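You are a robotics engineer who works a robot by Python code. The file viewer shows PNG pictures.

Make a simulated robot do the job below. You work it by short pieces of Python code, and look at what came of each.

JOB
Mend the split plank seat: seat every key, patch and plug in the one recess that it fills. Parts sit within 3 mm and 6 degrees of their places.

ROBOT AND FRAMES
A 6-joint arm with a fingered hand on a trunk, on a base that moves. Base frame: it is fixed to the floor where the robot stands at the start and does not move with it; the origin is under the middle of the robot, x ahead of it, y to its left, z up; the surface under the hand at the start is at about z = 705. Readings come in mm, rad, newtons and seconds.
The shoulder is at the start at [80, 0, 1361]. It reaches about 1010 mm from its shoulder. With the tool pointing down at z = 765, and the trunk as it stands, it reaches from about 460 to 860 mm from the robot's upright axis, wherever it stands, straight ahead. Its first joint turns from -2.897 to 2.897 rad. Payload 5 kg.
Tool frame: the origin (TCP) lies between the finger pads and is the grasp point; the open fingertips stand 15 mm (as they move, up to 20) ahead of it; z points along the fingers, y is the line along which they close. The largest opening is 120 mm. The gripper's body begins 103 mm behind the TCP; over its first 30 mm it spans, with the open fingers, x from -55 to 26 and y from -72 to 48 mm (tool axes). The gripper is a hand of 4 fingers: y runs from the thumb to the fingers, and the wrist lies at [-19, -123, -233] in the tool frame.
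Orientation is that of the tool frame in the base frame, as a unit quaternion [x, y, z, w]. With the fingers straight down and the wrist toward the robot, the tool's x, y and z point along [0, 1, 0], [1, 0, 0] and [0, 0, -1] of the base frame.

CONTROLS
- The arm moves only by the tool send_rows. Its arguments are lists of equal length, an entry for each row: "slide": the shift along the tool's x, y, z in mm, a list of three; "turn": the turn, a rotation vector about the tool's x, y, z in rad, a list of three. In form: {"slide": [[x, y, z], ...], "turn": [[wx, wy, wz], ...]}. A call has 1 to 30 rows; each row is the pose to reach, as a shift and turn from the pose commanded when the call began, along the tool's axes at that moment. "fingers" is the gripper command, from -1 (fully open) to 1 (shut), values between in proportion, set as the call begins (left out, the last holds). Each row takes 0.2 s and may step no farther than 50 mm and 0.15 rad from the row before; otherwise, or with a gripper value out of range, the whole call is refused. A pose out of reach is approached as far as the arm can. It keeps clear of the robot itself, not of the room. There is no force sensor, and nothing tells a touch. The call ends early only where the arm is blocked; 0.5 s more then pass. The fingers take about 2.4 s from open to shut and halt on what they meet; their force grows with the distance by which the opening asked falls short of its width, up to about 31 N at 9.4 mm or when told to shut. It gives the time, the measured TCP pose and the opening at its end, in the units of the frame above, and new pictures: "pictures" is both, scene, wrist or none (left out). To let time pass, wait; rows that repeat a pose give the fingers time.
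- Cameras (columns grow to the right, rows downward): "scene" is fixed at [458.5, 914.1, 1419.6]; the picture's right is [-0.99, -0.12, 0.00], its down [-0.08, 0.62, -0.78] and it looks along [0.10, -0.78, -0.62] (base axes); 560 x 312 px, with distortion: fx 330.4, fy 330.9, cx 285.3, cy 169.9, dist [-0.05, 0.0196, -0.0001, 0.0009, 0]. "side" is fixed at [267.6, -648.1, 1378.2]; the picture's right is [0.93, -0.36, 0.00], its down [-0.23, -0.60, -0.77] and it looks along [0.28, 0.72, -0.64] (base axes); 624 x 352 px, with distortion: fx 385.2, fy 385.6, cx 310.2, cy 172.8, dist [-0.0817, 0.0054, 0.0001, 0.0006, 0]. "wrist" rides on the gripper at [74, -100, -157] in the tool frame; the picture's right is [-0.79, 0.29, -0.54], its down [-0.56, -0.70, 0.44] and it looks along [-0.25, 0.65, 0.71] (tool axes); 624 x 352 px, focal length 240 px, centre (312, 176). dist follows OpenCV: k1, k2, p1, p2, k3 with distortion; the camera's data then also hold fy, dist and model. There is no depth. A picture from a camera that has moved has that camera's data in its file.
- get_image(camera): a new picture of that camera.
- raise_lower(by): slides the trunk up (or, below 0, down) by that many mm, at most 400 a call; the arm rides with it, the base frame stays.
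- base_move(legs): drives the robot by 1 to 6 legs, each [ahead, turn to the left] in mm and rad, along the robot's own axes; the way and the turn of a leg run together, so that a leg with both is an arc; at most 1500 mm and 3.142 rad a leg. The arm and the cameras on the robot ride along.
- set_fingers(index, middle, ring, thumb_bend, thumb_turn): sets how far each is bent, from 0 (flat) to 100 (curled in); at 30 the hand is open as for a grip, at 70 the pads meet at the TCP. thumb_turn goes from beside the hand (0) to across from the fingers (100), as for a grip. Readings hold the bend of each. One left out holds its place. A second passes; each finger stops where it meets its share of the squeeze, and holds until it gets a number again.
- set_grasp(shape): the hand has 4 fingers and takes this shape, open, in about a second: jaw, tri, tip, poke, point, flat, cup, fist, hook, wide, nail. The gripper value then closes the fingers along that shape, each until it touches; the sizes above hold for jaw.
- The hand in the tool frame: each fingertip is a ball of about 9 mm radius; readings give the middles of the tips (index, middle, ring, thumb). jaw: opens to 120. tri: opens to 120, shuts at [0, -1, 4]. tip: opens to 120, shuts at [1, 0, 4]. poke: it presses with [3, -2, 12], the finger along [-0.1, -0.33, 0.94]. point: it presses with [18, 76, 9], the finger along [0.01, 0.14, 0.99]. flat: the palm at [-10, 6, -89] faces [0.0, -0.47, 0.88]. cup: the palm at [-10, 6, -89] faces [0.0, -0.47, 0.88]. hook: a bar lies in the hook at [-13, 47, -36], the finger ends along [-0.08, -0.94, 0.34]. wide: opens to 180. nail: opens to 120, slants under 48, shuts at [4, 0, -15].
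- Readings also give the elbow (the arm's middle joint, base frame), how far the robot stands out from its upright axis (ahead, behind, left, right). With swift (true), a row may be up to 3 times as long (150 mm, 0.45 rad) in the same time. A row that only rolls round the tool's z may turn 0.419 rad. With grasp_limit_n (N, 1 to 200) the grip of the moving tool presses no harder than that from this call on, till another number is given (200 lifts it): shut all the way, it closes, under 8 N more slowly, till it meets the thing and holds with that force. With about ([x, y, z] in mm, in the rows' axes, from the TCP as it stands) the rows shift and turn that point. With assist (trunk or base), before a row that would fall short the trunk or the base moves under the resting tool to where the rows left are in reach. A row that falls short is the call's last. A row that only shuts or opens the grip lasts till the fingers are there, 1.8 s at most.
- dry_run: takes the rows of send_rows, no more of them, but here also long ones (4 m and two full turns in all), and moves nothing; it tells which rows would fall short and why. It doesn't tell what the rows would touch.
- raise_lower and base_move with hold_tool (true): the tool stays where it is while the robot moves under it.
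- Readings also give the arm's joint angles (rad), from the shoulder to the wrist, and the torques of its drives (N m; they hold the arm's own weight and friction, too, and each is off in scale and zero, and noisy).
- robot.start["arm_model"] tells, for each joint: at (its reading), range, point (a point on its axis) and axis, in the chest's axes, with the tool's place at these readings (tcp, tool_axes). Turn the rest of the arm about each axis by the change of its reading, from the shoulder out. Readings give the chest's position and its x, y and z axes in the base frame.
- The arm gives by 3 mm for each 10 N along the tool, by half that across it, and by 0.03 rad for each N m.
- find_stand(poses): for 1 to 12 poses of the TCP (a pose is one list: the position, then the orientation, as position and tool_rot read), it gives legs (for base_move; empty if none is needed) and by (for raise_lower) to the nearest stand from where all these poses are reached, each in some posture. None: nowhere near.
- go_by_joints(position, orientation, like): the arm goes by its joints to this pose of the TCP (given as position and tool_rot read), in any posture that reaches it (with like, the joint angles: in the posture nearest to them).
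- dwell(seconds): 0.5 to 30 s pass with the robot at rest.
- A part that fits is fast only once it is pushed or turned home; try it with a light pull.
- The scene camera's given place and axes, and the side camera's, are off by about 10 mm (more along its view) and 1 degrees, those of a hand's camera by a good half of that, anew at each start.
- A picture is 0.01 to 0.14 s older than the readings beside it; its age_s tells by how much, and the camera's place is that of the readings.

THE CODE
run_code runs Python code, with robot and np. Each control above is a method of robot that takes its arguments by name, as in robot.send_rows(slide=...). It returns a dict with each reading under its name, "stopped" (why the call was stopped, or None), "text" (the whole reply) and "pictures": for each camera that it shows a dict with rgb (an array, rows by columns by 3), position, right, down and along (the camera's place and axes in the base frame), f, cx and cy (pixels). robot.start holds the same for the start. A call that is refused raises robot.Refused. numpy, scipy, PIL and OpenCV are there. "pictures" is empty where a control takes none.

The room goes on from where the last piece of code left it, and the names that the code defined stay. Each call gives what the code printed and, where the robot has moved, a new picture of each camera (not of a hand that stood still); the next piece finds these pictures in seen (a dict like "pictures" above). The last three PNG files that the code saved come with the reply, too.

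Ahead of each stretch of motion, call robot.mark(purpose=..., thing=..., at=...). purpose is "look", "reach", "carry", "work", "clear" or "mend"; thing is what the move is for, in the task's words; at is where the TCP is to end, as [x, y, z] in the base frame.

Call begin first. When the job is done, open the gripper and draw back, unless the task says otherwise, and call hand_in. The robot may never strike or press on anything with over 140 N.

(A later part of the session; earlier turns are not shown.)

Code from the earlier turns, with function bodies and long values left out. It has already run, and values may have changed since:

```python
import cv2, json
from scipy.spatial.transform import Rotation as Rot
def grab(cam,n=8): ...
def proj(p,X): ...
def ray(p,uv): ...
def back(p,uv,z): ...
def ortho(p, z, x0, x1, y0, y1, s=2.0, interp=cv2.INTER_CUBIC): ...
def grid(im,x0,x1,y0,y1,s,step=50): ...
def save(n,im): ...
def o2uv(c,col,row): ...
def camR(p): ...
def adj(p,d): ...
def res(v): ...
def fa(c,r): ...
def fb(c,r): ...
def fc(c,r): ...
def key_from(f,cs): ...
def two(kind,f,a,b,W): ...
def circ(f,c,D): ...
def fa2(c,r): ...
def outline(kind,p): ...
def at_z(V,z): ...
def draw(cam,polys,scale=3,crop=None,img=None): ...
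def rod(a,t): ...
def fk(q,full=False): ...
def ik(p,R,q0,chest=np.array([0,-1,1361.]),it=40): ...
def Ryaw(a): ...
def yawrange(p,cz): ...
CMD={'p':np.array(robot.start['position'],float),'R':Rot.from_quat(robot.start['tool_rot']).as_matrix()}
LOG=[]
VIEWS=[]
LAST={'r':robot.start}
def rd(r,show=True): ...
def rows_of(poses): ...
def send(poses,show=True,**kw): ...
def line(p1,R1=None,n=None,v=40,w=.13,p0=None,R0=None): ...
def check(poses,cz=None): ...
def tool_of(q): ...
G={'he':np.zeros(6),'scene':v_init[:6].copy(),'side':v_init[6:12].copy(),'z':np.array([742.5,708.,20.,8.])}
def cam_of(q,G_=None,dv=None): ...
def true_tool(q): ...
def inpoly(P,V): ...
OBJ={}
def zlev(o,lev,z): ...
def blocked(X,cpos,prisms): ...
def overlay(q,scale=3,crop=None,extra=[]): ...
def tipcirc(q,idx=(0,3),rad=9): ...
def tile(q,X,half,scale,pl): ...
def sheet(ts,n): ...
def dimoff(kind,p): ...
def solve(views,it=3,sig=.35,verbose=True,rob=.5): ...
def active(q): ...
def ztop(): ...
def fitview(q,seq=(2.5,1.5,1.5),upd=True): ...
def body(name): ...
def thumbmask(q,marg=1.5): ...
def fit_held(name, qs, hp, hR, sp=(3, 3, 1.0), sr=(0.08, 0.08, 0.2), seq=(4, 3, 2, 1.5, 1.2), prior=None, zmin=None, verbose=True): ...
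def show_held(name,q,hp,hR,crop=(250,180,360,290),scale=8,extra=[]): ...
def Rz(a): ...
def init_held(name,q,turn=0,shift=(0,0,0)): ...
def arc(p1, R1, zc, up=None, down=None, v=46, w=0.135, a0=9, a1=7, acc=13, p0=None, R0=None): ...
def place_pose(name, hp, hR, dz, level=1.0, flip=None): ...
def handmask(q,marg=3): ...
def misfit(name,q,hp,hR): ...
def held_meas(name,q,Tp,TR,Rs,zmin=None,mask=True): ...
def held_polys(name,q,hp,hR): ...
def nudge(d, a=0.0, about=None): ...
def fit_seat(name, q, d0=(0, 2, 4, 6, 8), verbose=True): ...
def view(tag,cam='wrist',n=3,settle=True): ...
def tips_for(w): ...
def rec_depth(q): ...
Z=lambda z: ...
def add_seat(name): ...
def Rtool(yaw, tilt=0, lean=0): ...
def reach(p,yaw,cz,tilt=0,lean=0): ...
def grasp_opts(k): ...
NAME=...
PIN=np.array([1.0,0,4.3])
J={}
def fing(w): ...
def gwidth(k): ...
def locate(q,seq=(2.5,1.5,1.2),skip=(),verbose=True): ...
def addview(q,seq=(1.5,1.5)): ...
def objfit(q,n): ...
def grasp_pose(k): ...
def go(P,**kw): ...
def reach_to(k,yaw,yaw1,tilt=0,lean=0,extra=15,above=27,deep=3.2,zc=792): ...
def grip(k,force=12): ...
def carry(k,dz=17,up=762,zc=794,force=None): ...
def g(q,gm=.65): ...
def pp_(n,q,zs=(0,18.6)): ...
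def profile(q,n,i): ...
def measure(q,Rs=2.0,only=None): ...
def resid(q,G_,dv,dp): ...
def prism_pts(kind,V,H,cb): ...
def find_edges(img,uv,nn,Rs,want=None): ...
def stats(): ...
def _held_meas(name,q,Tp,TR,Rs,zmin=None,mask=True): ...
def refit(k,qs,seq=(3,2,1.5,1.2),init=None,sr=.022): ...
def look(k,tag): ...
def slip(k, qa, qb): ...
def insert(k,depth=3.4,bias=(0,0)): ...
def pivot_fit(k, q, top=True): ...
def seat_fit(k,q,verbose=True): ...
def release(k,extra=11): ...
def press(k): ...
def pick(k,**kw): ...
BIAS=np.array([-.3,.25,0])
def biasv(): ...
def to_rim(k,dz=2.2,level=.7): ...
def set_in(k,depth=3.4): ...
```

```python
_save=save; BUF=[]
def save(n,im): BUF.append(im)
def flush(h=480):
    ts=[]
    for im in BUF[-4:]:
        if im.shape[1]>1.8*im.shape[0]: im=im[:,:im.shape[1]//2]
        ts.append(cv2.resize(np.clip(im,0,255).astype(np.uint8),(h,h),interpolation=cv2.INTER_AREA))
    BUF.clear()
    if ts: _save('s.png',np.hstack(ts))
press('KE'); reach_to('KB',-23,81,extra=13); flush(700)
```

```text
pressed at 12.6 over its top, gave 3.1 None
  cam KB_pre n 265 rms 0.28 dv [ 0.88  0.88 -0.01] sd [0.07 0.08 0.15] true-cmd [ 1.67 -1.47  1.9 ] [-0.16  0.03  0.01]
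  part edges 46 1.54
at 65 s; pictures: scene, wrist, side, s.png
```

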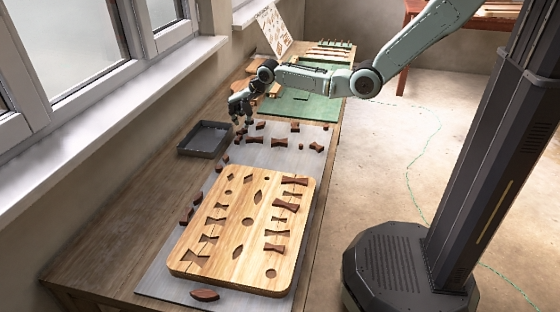

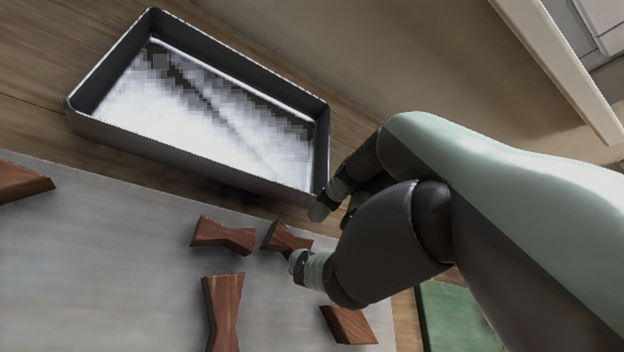

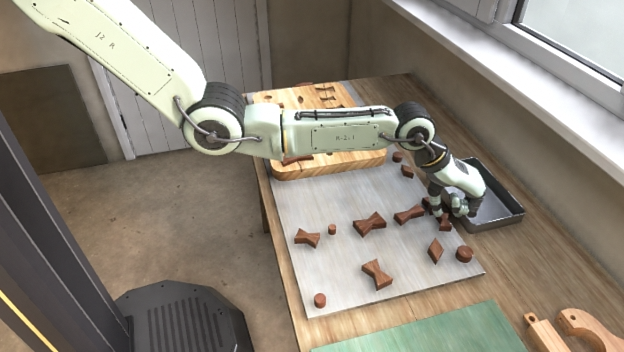

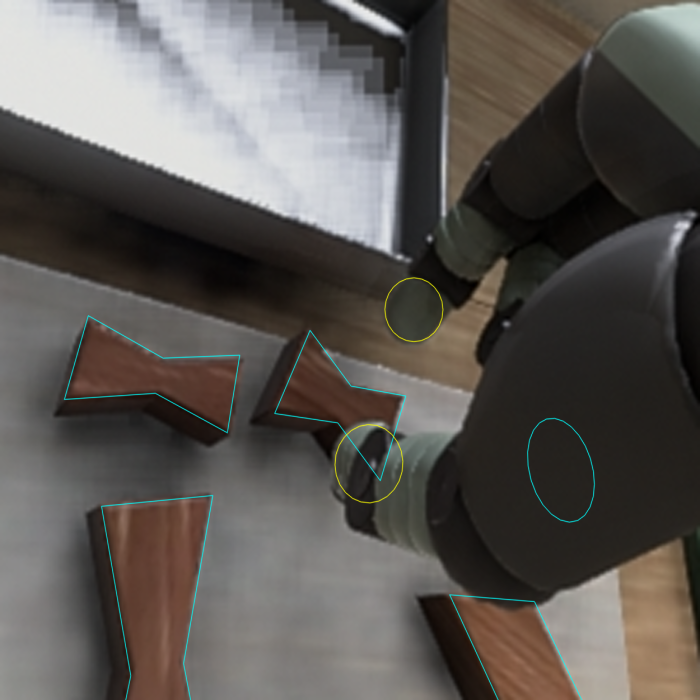

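```python
q=J['KB']['pre']; o=OBJ['pKB']; old=o['p'].copy(); addview(q,(2,1.5,1.5)); print(o['p'],o['p']-old,objfit(q,'pKB'))
BUF.append(overlay(q,8,(250,200,320,270)))
# tray rim: near corner at the robot's right, seen in this picture and from the side
def tri(obs):
    A_=np.zeros((3,3));b=np.zeros(3)
    for c,u in obs:
        d=ray(c,np.array(u,float)); d/=np.linalg.norm(d); P=np.eye(3)-np.outer(d,d); A_+=P; b+=P@c['position']
    return np.linalg.solve(A_,b)
sd0=[v for v in VIEWS if v['cam']=='side'][0]
X=tri([(cam_of(q),(314,196)),(cam_of(sd0),(472,225))]); print(X)
print(back(cam_of(q),np.array([[100,121],[200,157],[300,193.]]),X[2]))
flush(500)
```

```text
[ 755.882 -198.168   -1.978   39.041   27.301   11.959] [-0.303  0.099  0.002  0.072  0.016 -0.006] (45, 1.0514460061207835)
[ 811.507 -230.87   725.532]
[[ 832.069  -41.781  725.532]
 [ 823.252 -112.628  725.532]
 [ 810.761 -212.998  725.532]]
at 65 s; pictures: s.png
```

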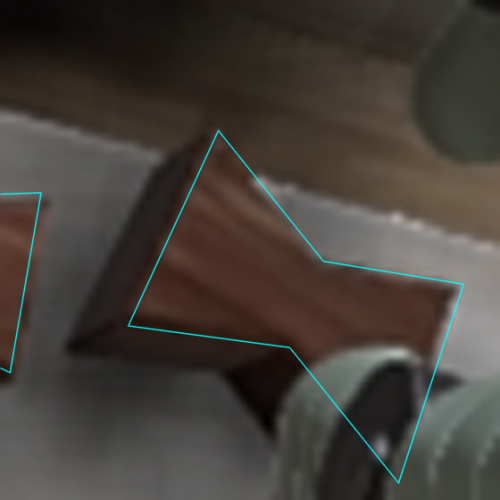

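```python
J['KB']['ok']=True; pick('KB'); flush(560)
```

```text
cam KB_shut n 277 rms 0.28 dv [-0.5   0.12  1.14] sd [0.05 0.05 0.12] true-cmd [ 0.92 -1.5   1.22] [-0.14  0.1  -0.09]
  width 10.1 expected 13.0 tips [3.5, 12.4, 4.8] [-0.1, -15.6, 2.1] on mat [ 0.98  0.21 19.51]
held [ 1.197 -1.191 19.273] tilt/turn deg [  0.26   0.25 174.2 ] sd [0.178 0.227 0.281] [0.89  0.9   0.502] n 90 rms 0.39
  cam KB_hover n 649 rms 0.18 dv [-0.99  0.83 -1.  ] sd [0.04 0.05 0.08] true-cmd [ 0.88 -0.56  0.52] [-0.13 -0.07 -0.04]
held [ 1.627 -1.014 19.317] tilt/turn deg [ -1.29  -0.76 174.68] sd [0.16  0.177 0.148] [0.743 0.79  0.481] n 83 rms 0.29
held [ 1.531 -1.036 19.319] tilt/turn deg [ -1.13  -0.81 174.75] sd [0.156 0.177 0.147] [0.733 0.769 0.473] n 83 rms 0.32
part - recess [ 0.95 -0.07 17.12] turn deg -0.82 lean deg (x,y) [ 0.9 -1.2]
  width 10.0 rec [713.4  251.24  -0.16  40.28  28.88  12.86] (16, 0.14463157628497228)
at 72 s; pictures: scene, wrist, side, s.png
```

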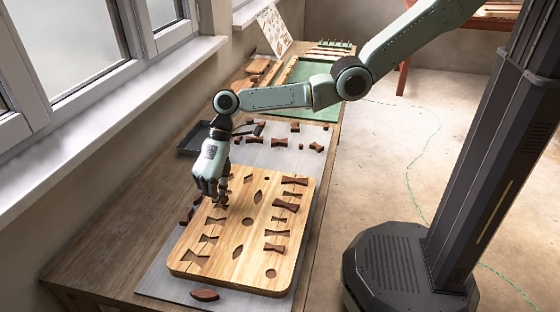

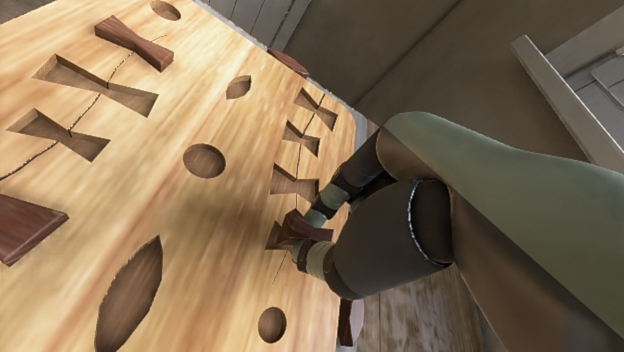

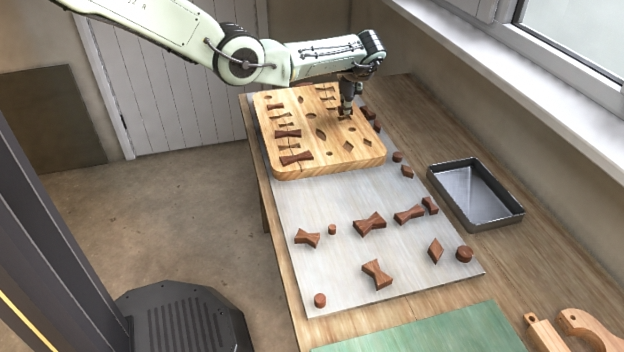

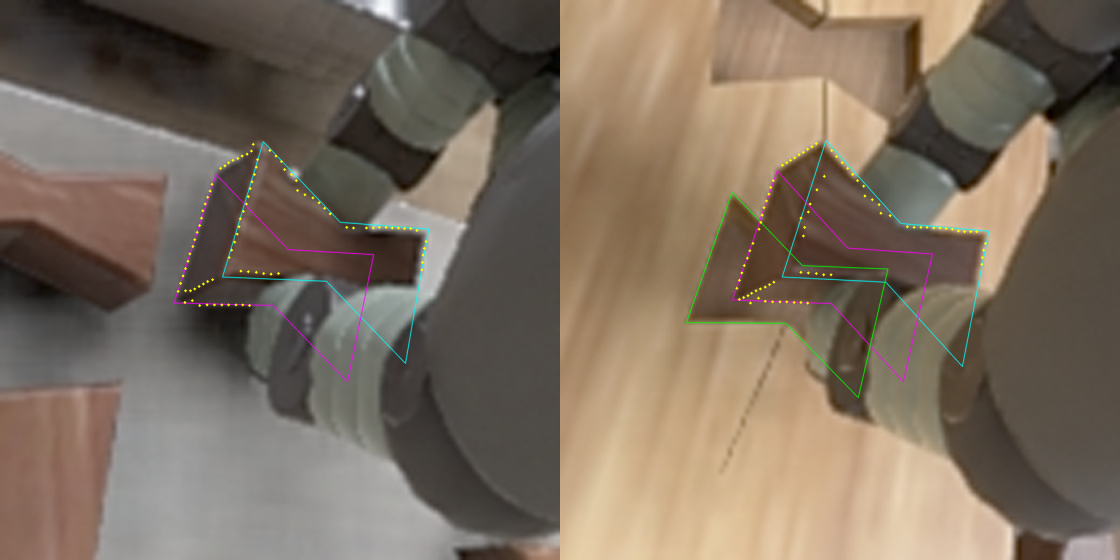

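```python
print(set_in('KB')); flush()
```

```text
cam KB_rim n 631 rms 0.1 dv [-0.07 -0.19  0.38] sd [0.03 0.04 0.06] true-cmd [ 0.9  -1.49  0.14] [-0.15 -0.14 -0.01]
part - recess [ 0.79 -0.82  2.19] turn deg 0.08 lean deg (x,y) [ 0.3 -0.3]
  slip px [1.0, -0.28, -0.26] torque 28.61 9.95
look first
False
at 73 s; pictures: scene, wrist, side, s.png
```

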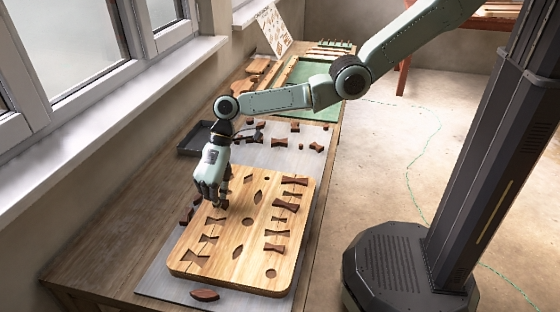

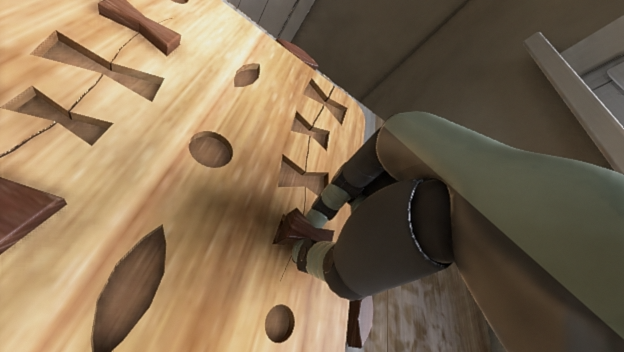

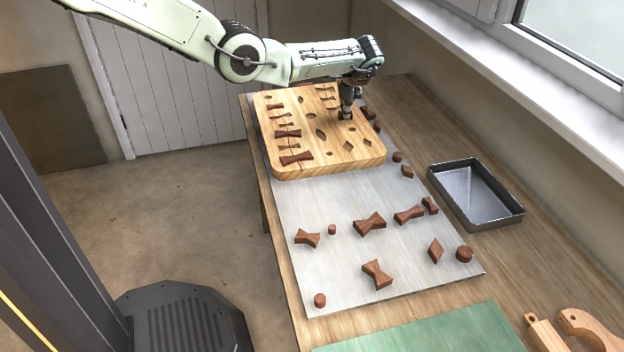

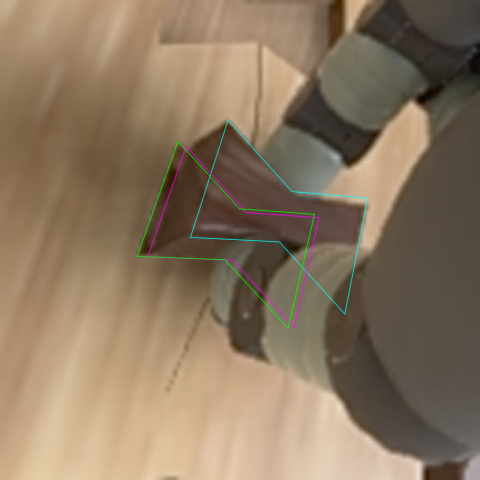

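```python
j=J['KB']; q=j['last']; h,R=refit('KB',[q],(2,1.5,1.2)); misfit('KB',q,h,R)
_save('s.png',np.hstack([show_held('KB',v,j['hp'],j['hR'],(265,198,345,258),7) for v in(j['hover'],)]+[np.zeros((420,0,3),np.uint8)]).tolist() and np.vstack([show_held('KB',v,j['hp'],j['hR'],(265,198,345,258),7) for v in(j['hover'],q)]))
print(LOG[-2]['fingertips'],LOG[-1]['fingertips'])
```

```text
held [ 1.063 -0.745 19.328] tilt/turn deg [  1.2   -0.95 178.98] sd [0.266 0.279 0.149] [1.121 1.123 0.835] n 46 rms 0.29
part - recess [ 1.32 -0.66  2.19] turn deg -4.12 lean deg (x,y) [-2.   0.2]
[[3.5, 12.4, 4.8], [-11.1, -1.8, -70.5], [-32.9, -4.6, -78.6], [0.9, -14.9, 2.2]] [[2.0, 12.4, 4.9], [-11.1, -1.8, -70.5], [-32.9, -4.6, -78.6], [0.9, -14.9, 2.2]]
at 73 s; pictures: s.png
```

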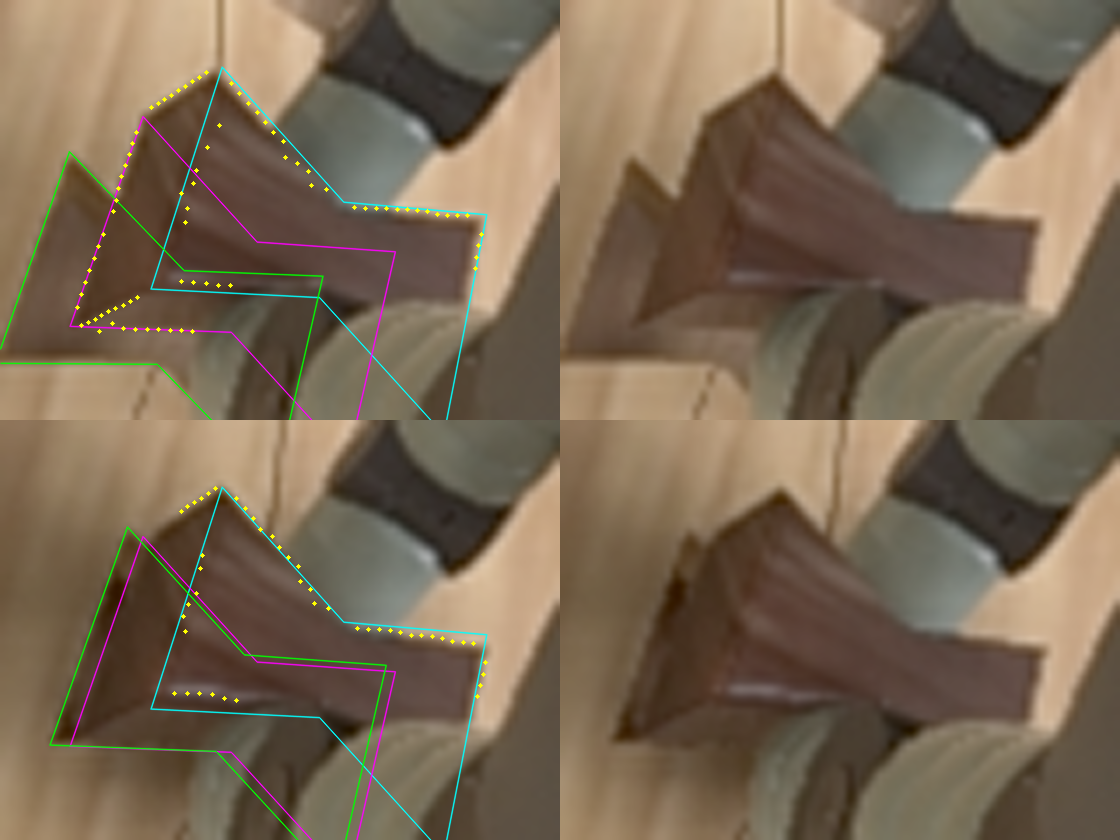

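```python
def update_pose(k):
    j=J[k]; qa,qb=j['hover'],j['last']; kw=dict(sp=(2,2,.05),sr=(.012,.02,.2 if OBJ['p'+k]['kind']!='circ' else .001),seq=(2,1.5,1.2),verbose=False)
    ta=qa.get('toponly'); qa['toponly']=qb['toponly']=True
    ha,Ra=fit_held(k,[qa],j['hp'],j['hR'],**kw); hb,Rb=fit_held(k,[qb],j['hp'],j['hR'],**kw); qa['toponly']=ta
    D=Rb@Ra.T; j['hp'],j['hR']=hb+D@(j['hp']-ha),D@j['hR']; j['hover']=qb; qb['held']=(k,j['hp'],j['hR'])
    print('  turned in the pinch by',np.degrees(Rot.from_matrix(D).as_rotvec()).round(1),'shift',(hb-ha).round(2)); return misfit(k,qb,j['hp'],j['hR'])
def realign(k,dz=1.6):
    j=J[k]; d,a=misfit(k,j['last'],j['hp'],j['hR']); a=0 if OBJ['p'+k]['kind']=='circ' else a
    r=CMD['R']@j['hp']; e=biasv()-d+[0,0,dz]+(r-Rz(-a)@r)
    go([nudge(e*.6,-a*.6),nudge(e,-a)]); return look(k,'rim')
update_pose('KB'); realign('KB')
```

```text
turned in the pinch by [ 0.  -0.   2.3] shift [-0.29  0.21  0.  ]
part - recess [ 1.12 -0.7   2.19] turn deg -2.25 lean deg (x,y) [ 0.2 -0.3]
part - recess [ 1.12 -0.7   2.19] turn deg -2.25 lean deg (x,y) [ 0.2 -0.3]
  cam KB_rim n 631 rms 0.09 dv [-0.21 -1.41  1.64] sd [0.03 0.04 0.06] true-cmd [ 1.04 -1.04 -0.34] [-0.14 -0.26 -0.08]
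part - recess [0.54 0.62 1.12] turn deg -0.07 lean deg (x,y) [ 0.1 -0.3]
  slip px [0.07, 0.0, -0.01] torque 29.39 9.79
at 73 s; pictures: scene, wrist, side
```

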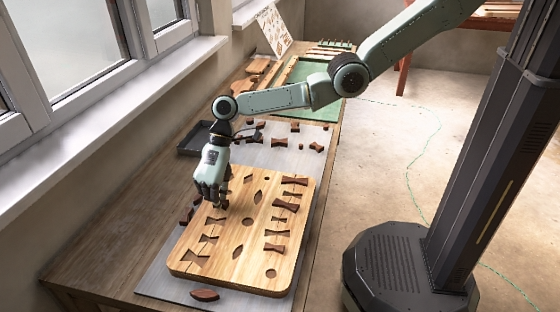

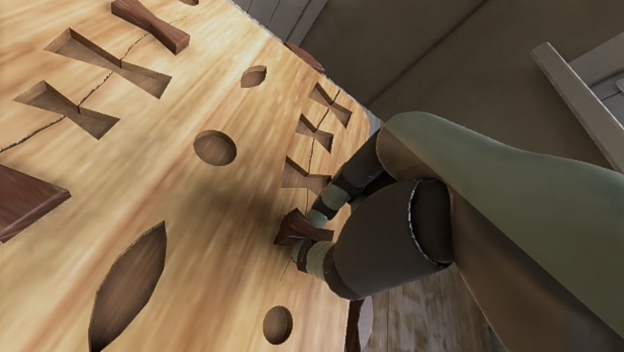

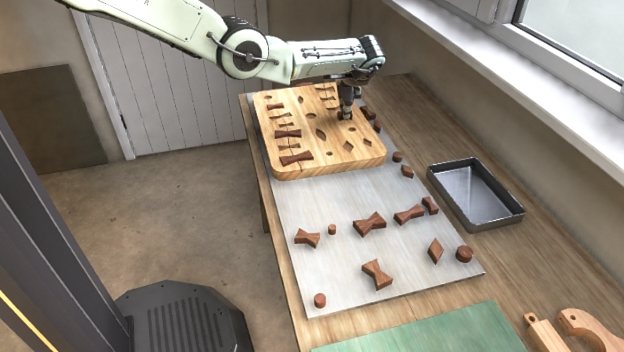

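```python
def finish(k,depth=3.4):
    j=J[k]; d,a=insert(k,depth,biasv()[:2]); s=np.nanmax(np.abs(slip(k,j['hover'],j['last'])))
    if d[2]>-2.1 or s>.8: print('not sure that it is in'); return False
    return release(k)
def set_in(k,depth=3.4):
    j=J[k]; d,a=to_rim(k)
    if np.nanmax(np.abs(slip(k,j['hover'],j['last'])))>.35: d,a=update_pose(k)
    if OBJ['p'+k]['kind']=='circ': a=0
    if np.linalg.norm((d-biasv())[:2])>1.3 or abs(a)>.025: d,a=realign(k)
    if np.linalg.norm((d-biasv())[:2])>1.3: print('look first'); return False
    return finish(k,depth)
print(finish('KB')); flush()
```

```text
part - recess [0.54 0.62 1.12] turn deg -0.07 lean deg (x,y) [ 0.1 -0.3]
  cam KB_in n 626 rms 0.09 dv [ 0.61  0.09 -0.37] sd [0.03 0.04 0.06] true-cmd [ 0.62 -0.82  0.64] [-0.11 -0.24 -0.15]
part - recess [-0.08  0.42 -2.42] turn deg -0.07 lean deg (x,y) [ 0.1 -0.3]
  slip px [-0.02, 0.21, -0.01] torque 28.48 8.72
  cam KB_rel n 621 rms 0.1 dv [ 0.57 -0.07 -0.34] sd [0.03 0.04 0.06] true-cmd [ 0.84 -1.02  0.62] [-0.07 -0.25 -0.18]
part - recess [-0.21  0.08 -7.43] turn deg -0.29 lean deg (x,y) [-0.6 -1.4]
  score 0.73 at depth 8.0 SEATED
True
at 76 s; pictures: scene, wrist, side, s.png
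```

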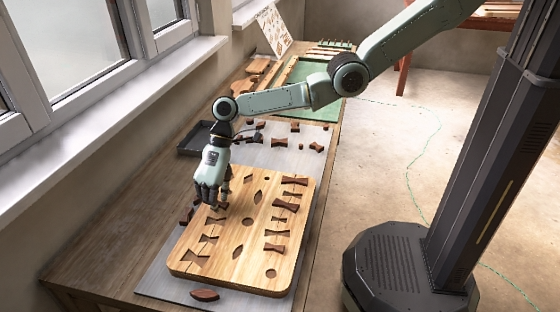

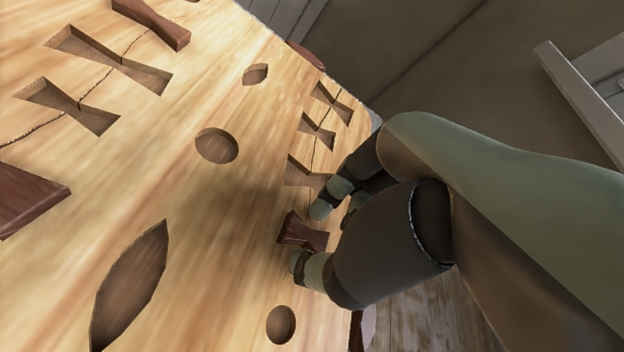

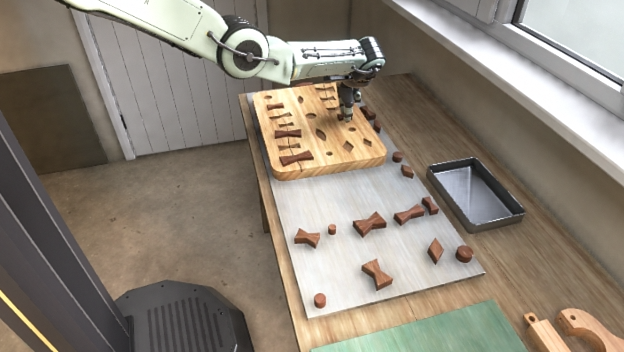

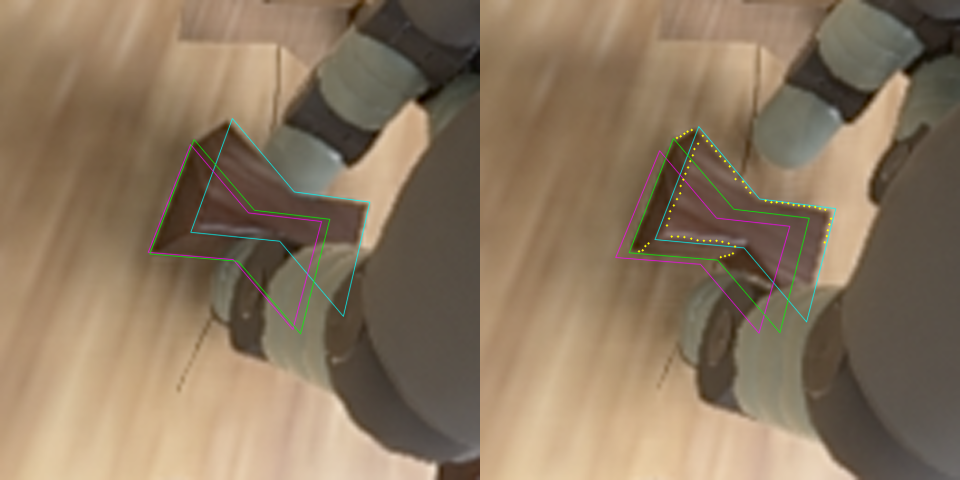

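```python
def pre_report(k):
    if not J[k]['ok']:
        q=J[k]['pre']; o=OBJ['p'+k]; print('  part not confirmed',o['p'])
press('KB'); reach_to('C4',-5,35,extra=13); flush(560)
```

```text
pressed at 13.0 over its top, gave 3.5 None
  cam C4_pre n 365 rms 0.35 dv [0.1  0.54 0.05] sd [0.09 0.11 0.21] true-cmd [-0.04 -1.85  1.61] [-0.08 -0.35 -0.07]
  part edges 32 0.18
  part [ 742.66 -290.02    0.     33.7    33.      0.  ] change [-0.1  -0.09  0.    0.02  0.    0.  ] (32, 0.15198942819474626)
at 81 s; pictures: scene, wrist, side, s.png
```

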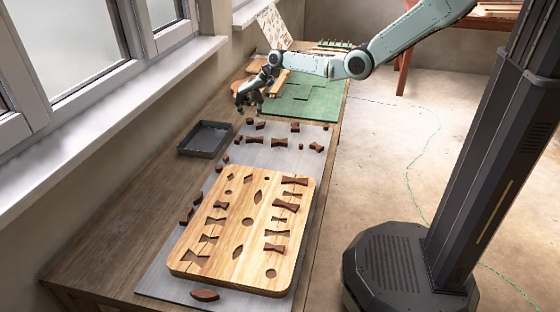

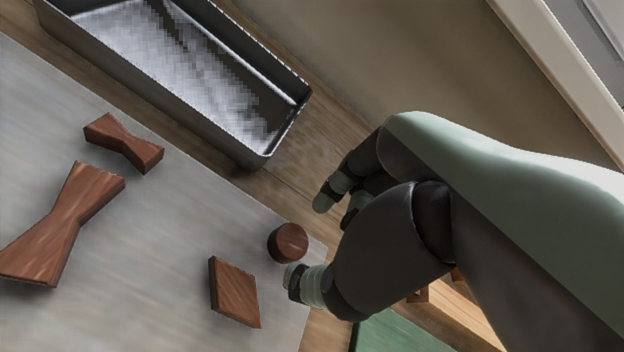

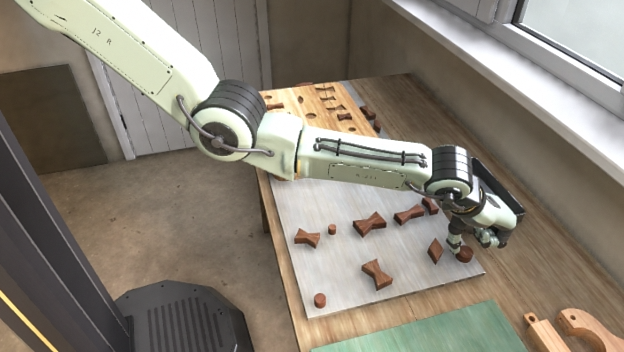

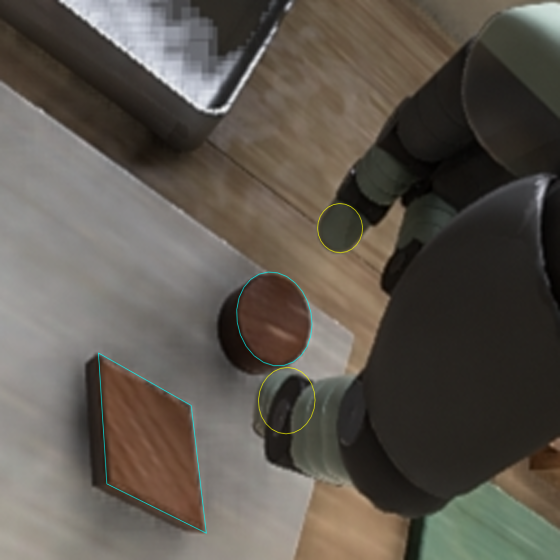

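```python
pick('C4'); flush(560)
```

```text
cam C4_shut n 408 rms 0.26 dv [ 0.13 -1.4  -0.32] sd [0.05 0.07 0.19] true-cmd [-0.5  -1.2   2.11] [-0.25 -0.44 -0.01]
  width 27.3 expected 33.7 tips [1.9, 20.7, 4.8] [-0.4, -25.6, 3.7] on mat [ 0.49  0.19 20.64]
held [ 0.202 -2.294 20.571] tilt/turn deg [ 0.58  0.39 85.  ] sd [0.165 0.238 0.267] [0.834 0.712 0.058] n 75 rms 0.15
  cam C4_hover n 526 rms 0.13 dv [-0.32 -0.13 -2.18] sd [0.03 0.04 0.07] true-cmd [ 1.18 -0.64  0.37] [-0.21  0.22 -0.33]
held [ 1.219 -2.024 20.462] tilt/turn deg [-0.5   0.58 84.99] sd [0.158 0.18  0.146] [0.766 0.775 0.058] n 77 rms 0.23
held [ 1.206 -2.013 20.464] tilt/turn deg [-0.51  0.61 84.99] sd [0.157 0.18  0.146] [0.765 0.775 0.058] n 77 rms 0.23
part - recess [ 0.8   0.24 17.36] turn deg 39.69 lean deg (x,y) [ 1.  -0.3]
  width 27.3 rec [623.76 301.87  -0.    34.63  34.     0.  ] (11, 0.08698072034035799)
at 88 s; pictures: scene, wrist, side, s.png
```

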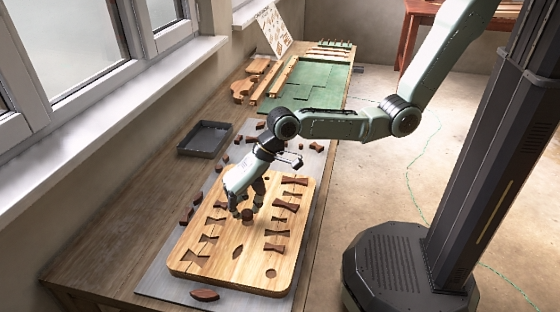

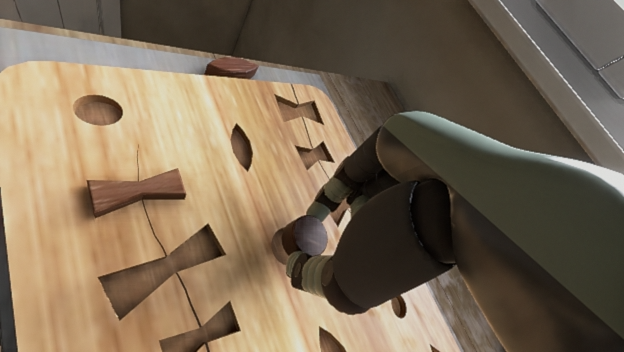

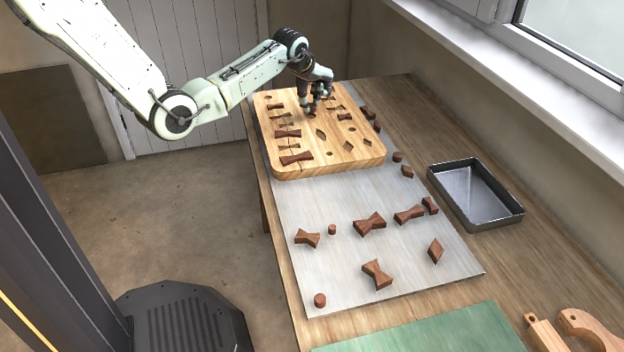

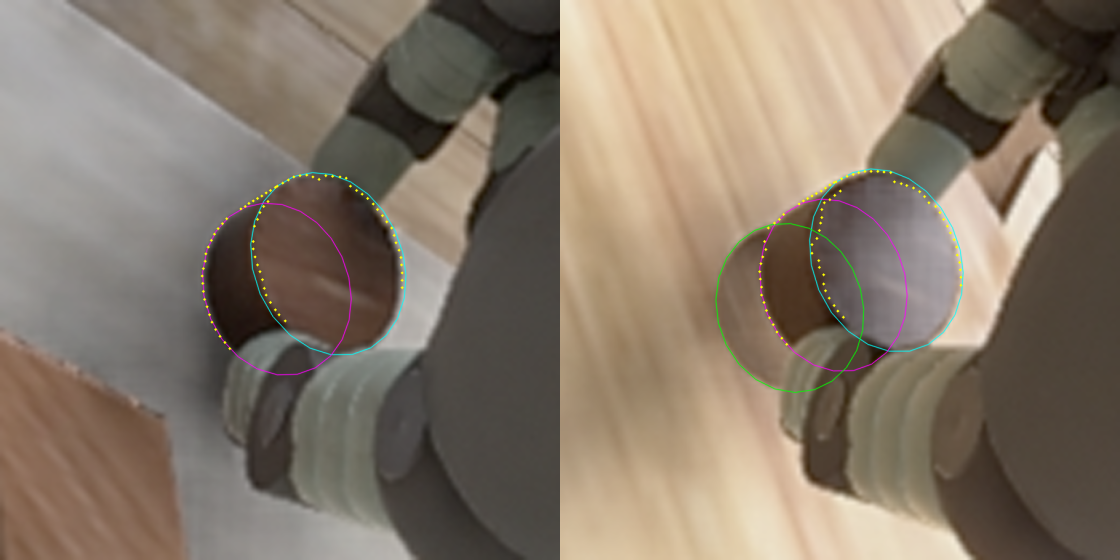

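```python
print(set_in('C4',4.0)); flush()
```

```text
cam C4_rim n 536 rms 0.1 dv [-0.89 -0.35  0.52] sd [0.02 0.03 0.06] true-cmd [ 1.44 -1.07 -0.01] [-0.17 -0.14 -0.17]
part - recess [ 0.77 -0.57  2.12] turn deg 40.18 lean deg (x,y) [-0.1 -0. ]
  slip px [0.03, 0.01, -0.02] torque 22.27 10.36
part - recess [ 0.77 -0.57  2.12] turn deg 40.18 lean deg (x,y) [-0.1 -0. ]
  cam C4_in n 548 rms 0.11 dv [-0.29 -0.    0.5 ] sd [0.02 0.03 0.05] true-cmd [ 1.8  -0.37  0.3 ] [-0.16 -0.16 -0.16]
part - recess [ 0.74  0.61 -3.7 ] turn deg 40.19 lean deg (x,y) [-0.1 -0. ]
  slip px [-0.06, -0.05, -0.19] torque 20.36 11.03
  cam C4_rel n 548 rms 0.1 dv [-0.29  0.05  0.48] sd [0.02 0.03 0.05] true-cmd [ 1.81 -0.57  0.21] [-0.2  -0.1  -0.18]
part - recess [-0.    0.08 -8.1 ] turn deg -0.01 lean deg (x,y) [0.4 0.3]
  score 0.76 at depth 8.0 SEATED
True
at 92 s; pictures: scene, wrist, side, s.png
```

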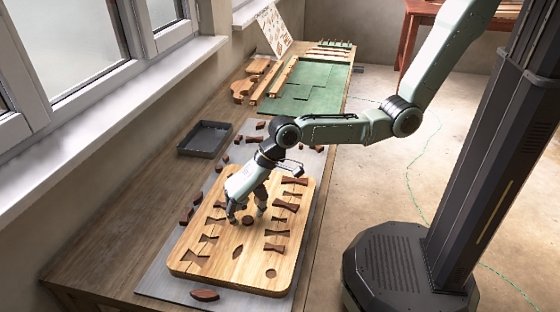

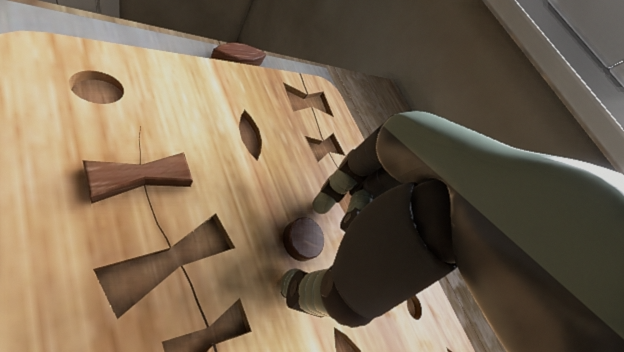

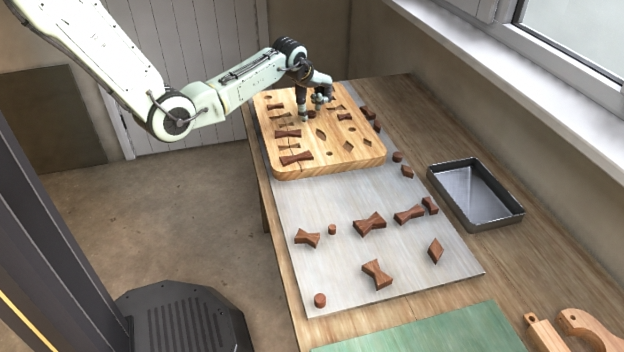

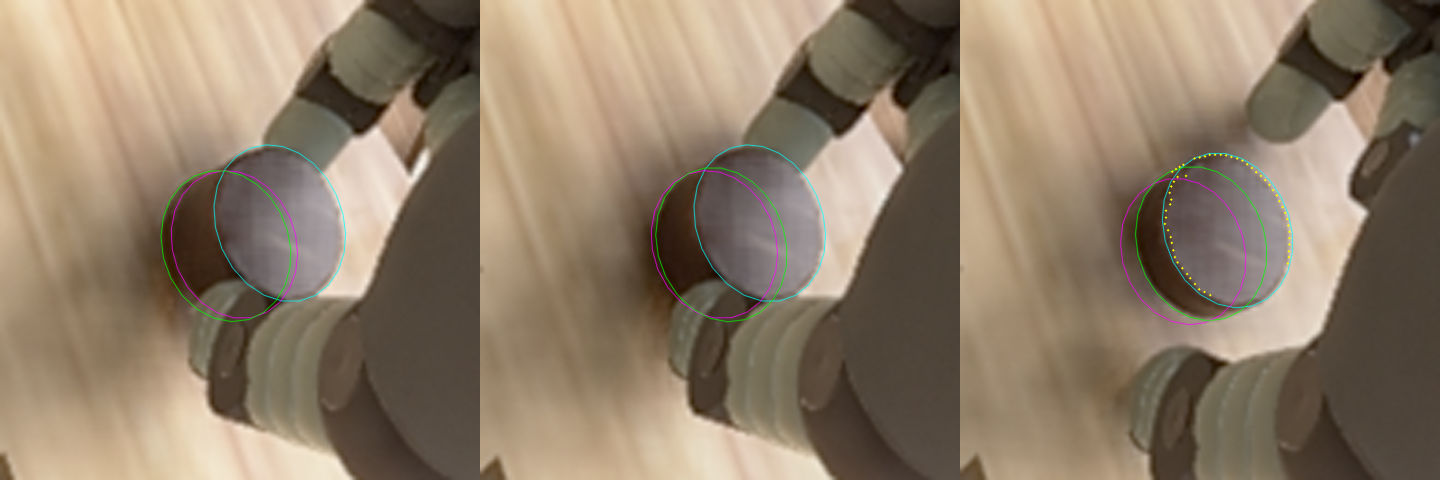

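```python
def press(k):
    j=J[k]; R=CMD['R']; p,_=true_tool(j['last']); off=p-CMD['p']; top=G['z'][0]-G['z'][3]+G['z'][2]
    xy=OBJ['r'+k]['p'][:2]-(R@PIN)[:2]-off[:2]; Z=lambda z:(np.r_[xy,top+z],R)
    robot.mark(purpose='work',thing=NAME[k]+': press it home',at=[*xy,top+13])
    zs=[17,23,22,18,13,9.5] if gwidth(k)<20 else [18,24,24,21,17.5,14,10.5]
    go([Z(z) for z in zs],fingers=1,grasp_limit_n=12); r=LAST['r']
    print('  pressed at',round(r['position'][2]-top,1),'over its top, gave',round(r['position'][2]-CMD['p'][2],1),r['stopped'],r['width']); add_seat(k)
press('C4'); reach_to('D2',-5,11,extra=13); flush(560)
```

```text
pressed at 14.4 over its top, gave 3.9 None 8.2
  cam D2_pre n 403 rms 0.22 dv [-0.31 -0.52  0.8 ] sd [0.05 0.09 0.17] true-cmd [ 1.26 -1.45  1.58] [ 0.05 -0.23 -0.04]
  part edges 52 0.65
  part [ 690.06 -260.32   -2.13   61.53   31.76    0.  ] change [ 0.05  0.09  0.   -0.01 -0.06  0.  ] (52, 0.23237873848419016)
at 97 s; pictures: scene, wrist, side, s.png
```

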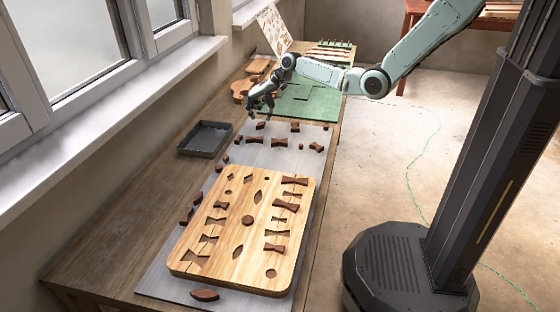

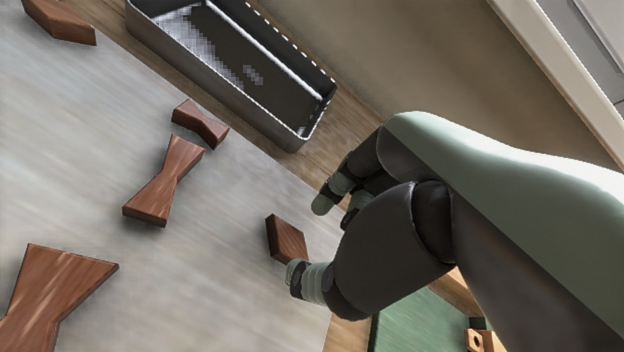

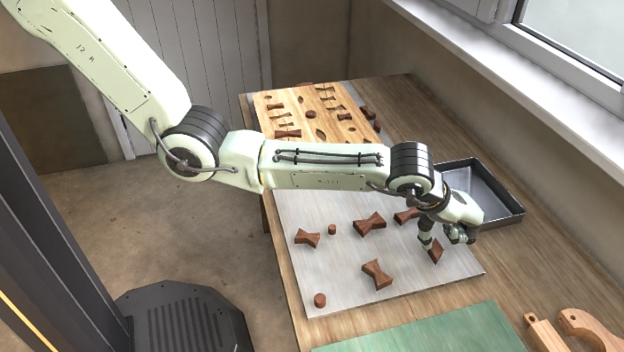

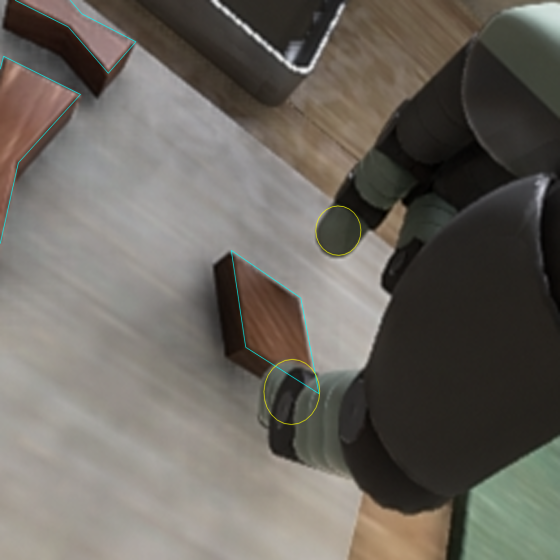

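```python
def pick(k,**kw):
    assert J[k]['ok']; grip(k); J[k]['Rpri']=J[k]['hR']
    if LAST['r']['width']>gwidth(k)-9: carry(k,**kw)
pick('D2'); flush(560)
```

```text
cam D2_shut n 382 rms 0.12 dv [ 0.25  0.23 -0.02] sd [0.04 0.06 0.15] true-cmd [ 0.6  -1.09  1.08] [-0.08 -0.21 -0.04]
  width 25.8 expected 28.2 tips [0.6, 18.8, 3.9] [-0.3, -24.1, 2.8] on mat [ 0.79  0.72 19.09]
held [ 1.395 -2.041 19.11 ] tilt/turn deg [  -0.55   -1.69 -155.25] sd [0.209 0.292 0.277] [1.079 1.11  0.804] n 84 rms 0.25
  cam D2_hover n 550 rms 0.32 dv [-1.24  1.03  0.54] sd [0.04 0.05 0.06] true-cmd [ 1.78 -0.29  0.81] [-0.44  0.22 -0.07]
held [ 1.205 -1.779 18.646] tilt/turn deg [  -0.28   -1.65 -155.36] sd [0.185 0.201 0.146] [0.824 1.215 0.763] n 83 rms 0.28
held [ 1.154 -1.593 18.649] tilt/turn deg [   0.67   -1.74 -154.93] sd [0.171 0.2   0.146] [0.809 1.01  0.674] n 85 rms 0.26
part - recess [ 2.   -0.8  18.19] turn deg -0.6 lean deg (x,y) [-0.8  1.3]
  width 25.0 rec [662.27 116.88  -1.85  63.49  32.77   0.  ] (15, 0.11452382000732812)
at 103 s; pictures: scene, wrist, side, s.png
```

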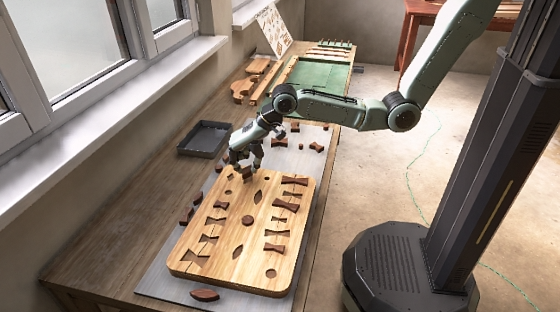

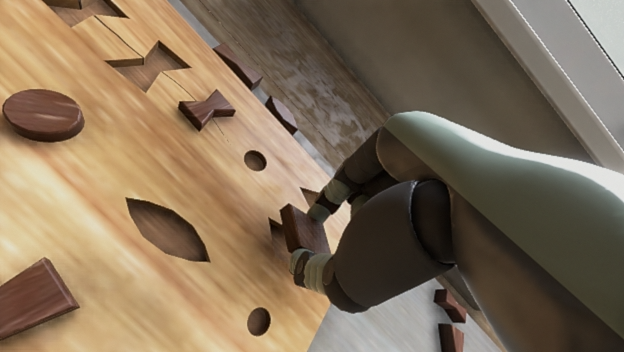

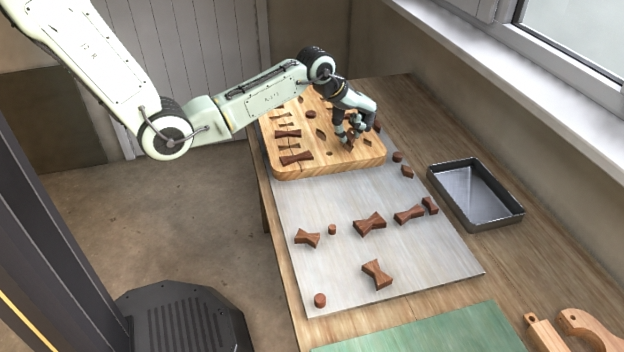

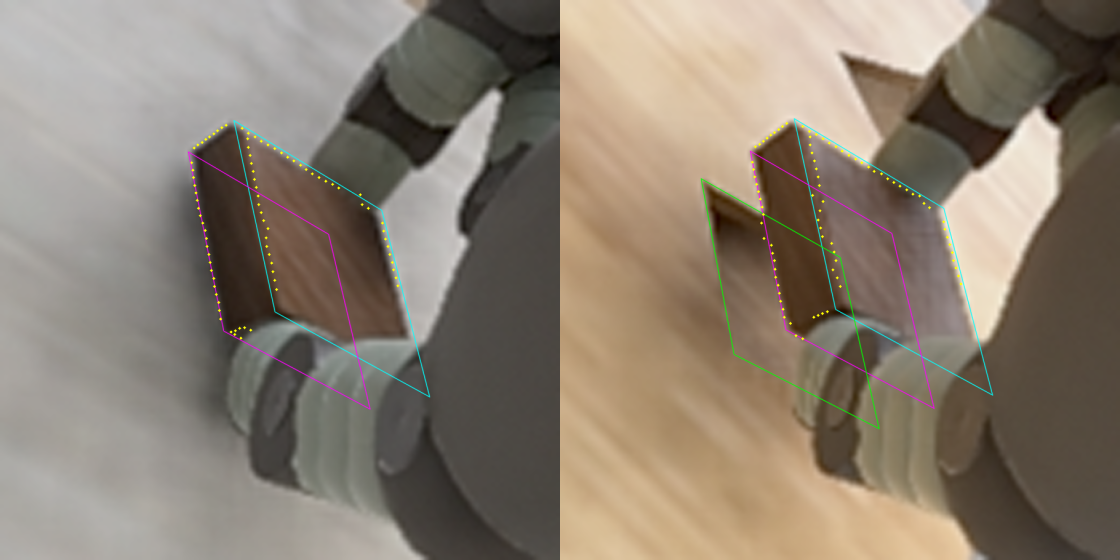

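```python
def finish(k,depth=None):
    j=J[k]; room=j['hp'][2]-16.7 if j['tilt']==0 else (-(CMD['R']@(j['hp']-PIN))[2]-12.6); depth=room+.7
    d,a=insert(k,depth,biasv()[:2]); s=np.nanmax(np.abs(slip(k,j['hover'],j['last'])))
    if d[2]>-max(room-1,1.4) or s>.8: print('not sure that it is in, room',room); return False
    return release(k)
print(set_in('D2')); flush()
```

```text
cam D2_rim n 426 rms 0.2 dv [-0.87  0.1  -0.08] sd [0.05 0.05 0.07] true-cmd [ 1.96 -0.69 -0.15] [ 0.03 -0.01 -0.17]
part - recess [ 0.77 -0.71  1.34] turn deg -0.07 lean deg (x,y) [-0.6 -0.3]
  slip px [0.05, 0.02, 0.03] torque 19.11 11.13
part - recess [ 0.77 -0.71  1.34] turn deg -0.07 lean deg (x,y) [-0.6 -0.3]
  cam D2_in n 411 rms 0.22 dv [-0.47  0.89 -0.65] sd [0.05 0.05 0.07] true-cmd [ 2.1  -0.49  0.87] [ 0.02 -0.11 -0.24]
part - recess [ 0.46 -0.06 -1.62] turn deg -0.07 lean deg (x,y) [-0.7 -0.3]
  slip px [-0.18, -0.08, 0.02] torque 18.69 9.62
  cam D2_rel n 413 rms 0.22 dv [-0.4   0.8  -0.69] sd [0.05 0.05 0.07] true-cmd [ 2.05 -0.4   0.81] [ 0.05 -0.17 -0.26]
part - recess [-0.07 -0.01 -8.61] turn deg 0.36 lean deg (x,y) [1.  0.2]
  score 0.73 at depth 8.5 SEATED
True
at 107 s; pictures: scene, wrist, side, s.png
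```

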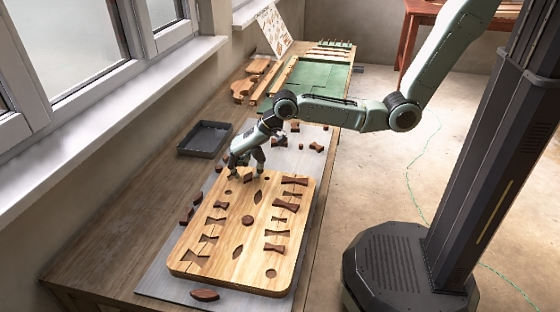

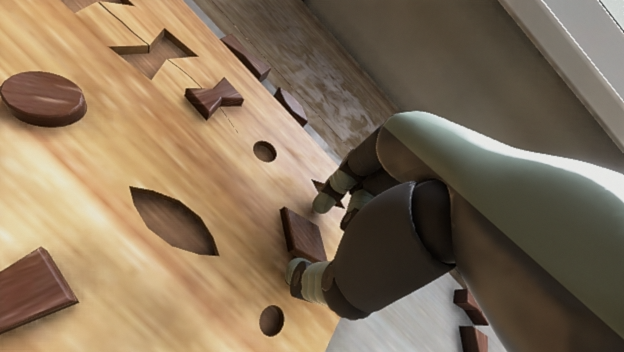

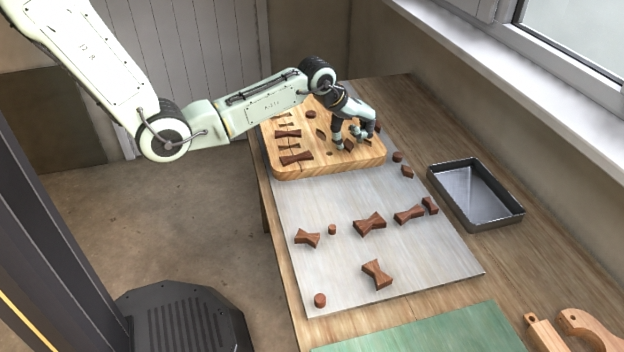

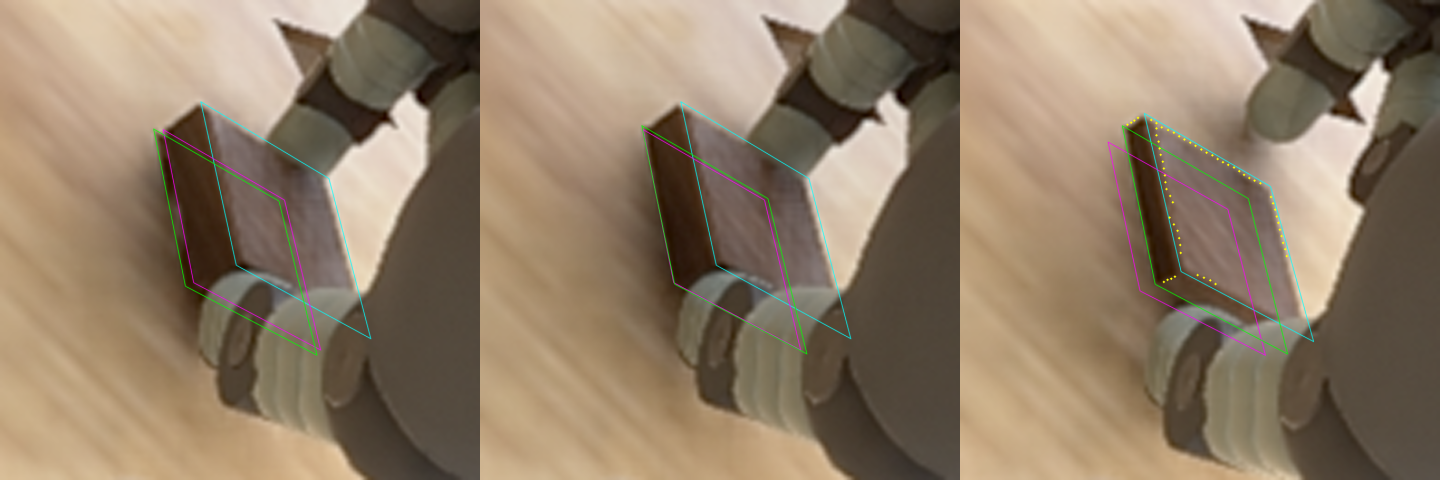

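```python
def next_part(prev,k,y0,y1,up=762,**kw):
    if prev: press(prev)
    kw.setdefault('deep',2.6); kw.setdefault('extra',13); reach_to(k,y0,y1,**kw)
    if J[k]['ok']: pick(k,up=up)
next_part('D2','D1',42,30,up=772); flush()
```

```text
pressed at 13.2 over its top, gave 2.7 None 8.2
  cam D1_pre n 234 rms 0.2 dv [-0.04 -0.95  1.53] sd [0.12 0.13 0.23] true-cmd [0.74 0.32 0.76] [-0.06 -0.02 -0.31]
  part edges 36 0.6
  part [774.28 -12.03  -1.37  46.59  25.08   0.  ] change [ 0.33  0.31 -0.    0.13  0.11  0.  ] (36, 0.3802505030613723)
  cam D1_shut n 222 rms 0.15 dv [-0.22 -0.32  0.81] sd [0.1  0.12 0.2 ] true-cmd [ 1.04 -0.29  1.77] [-0.14 -0.19 -0.31]
  width 19.2 expected 22.1 tips [1.7, 17.1, 4.7] [0.7, -19.5, 2.7] on mat [ 1.76 -0.1  21.29]
held [ 2.545 -0.526 21.224] tilt/turn deg [   0.26   -0.01 -154.48] sd [0.223 0.294 0.289] [1.168 1.223 0.872] n 52 rms 0.18
  cam D1_hover n 461 rms 0.18 dv [-0.49 -0.56  0.07] sd [0.05 0.06 0.12] true-cmd [ 1.39 -0.76  0.42] [-0.25  0.09  0.09]
held [ 2.304 -0.355 21.194] tilt/turn deg [   1.15   -0.83 -153.94] sd [0.187 0.226 0.148] [0.828 1.02  0.74 ] n 70 rms 0.28
held [ 2.268 -0.34  21.194] tilt/turn deg [   1.18   -0.84 -153.95] sd [0.187 0.225 0.148] [0.827 1.019 0.738] n 69 rms 0.27
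part - recess [ 1.6  -0.97 17.46] turn deg -0.44 lean deg (x,y) [-1.1  0.8]
  width 17.4 rec [720.49 115.49  -1.56  48.24  25.83   0.  ] (14, 0.0956656493873606)
at 116 s; pictures: scene, wrist, side, s.png
```

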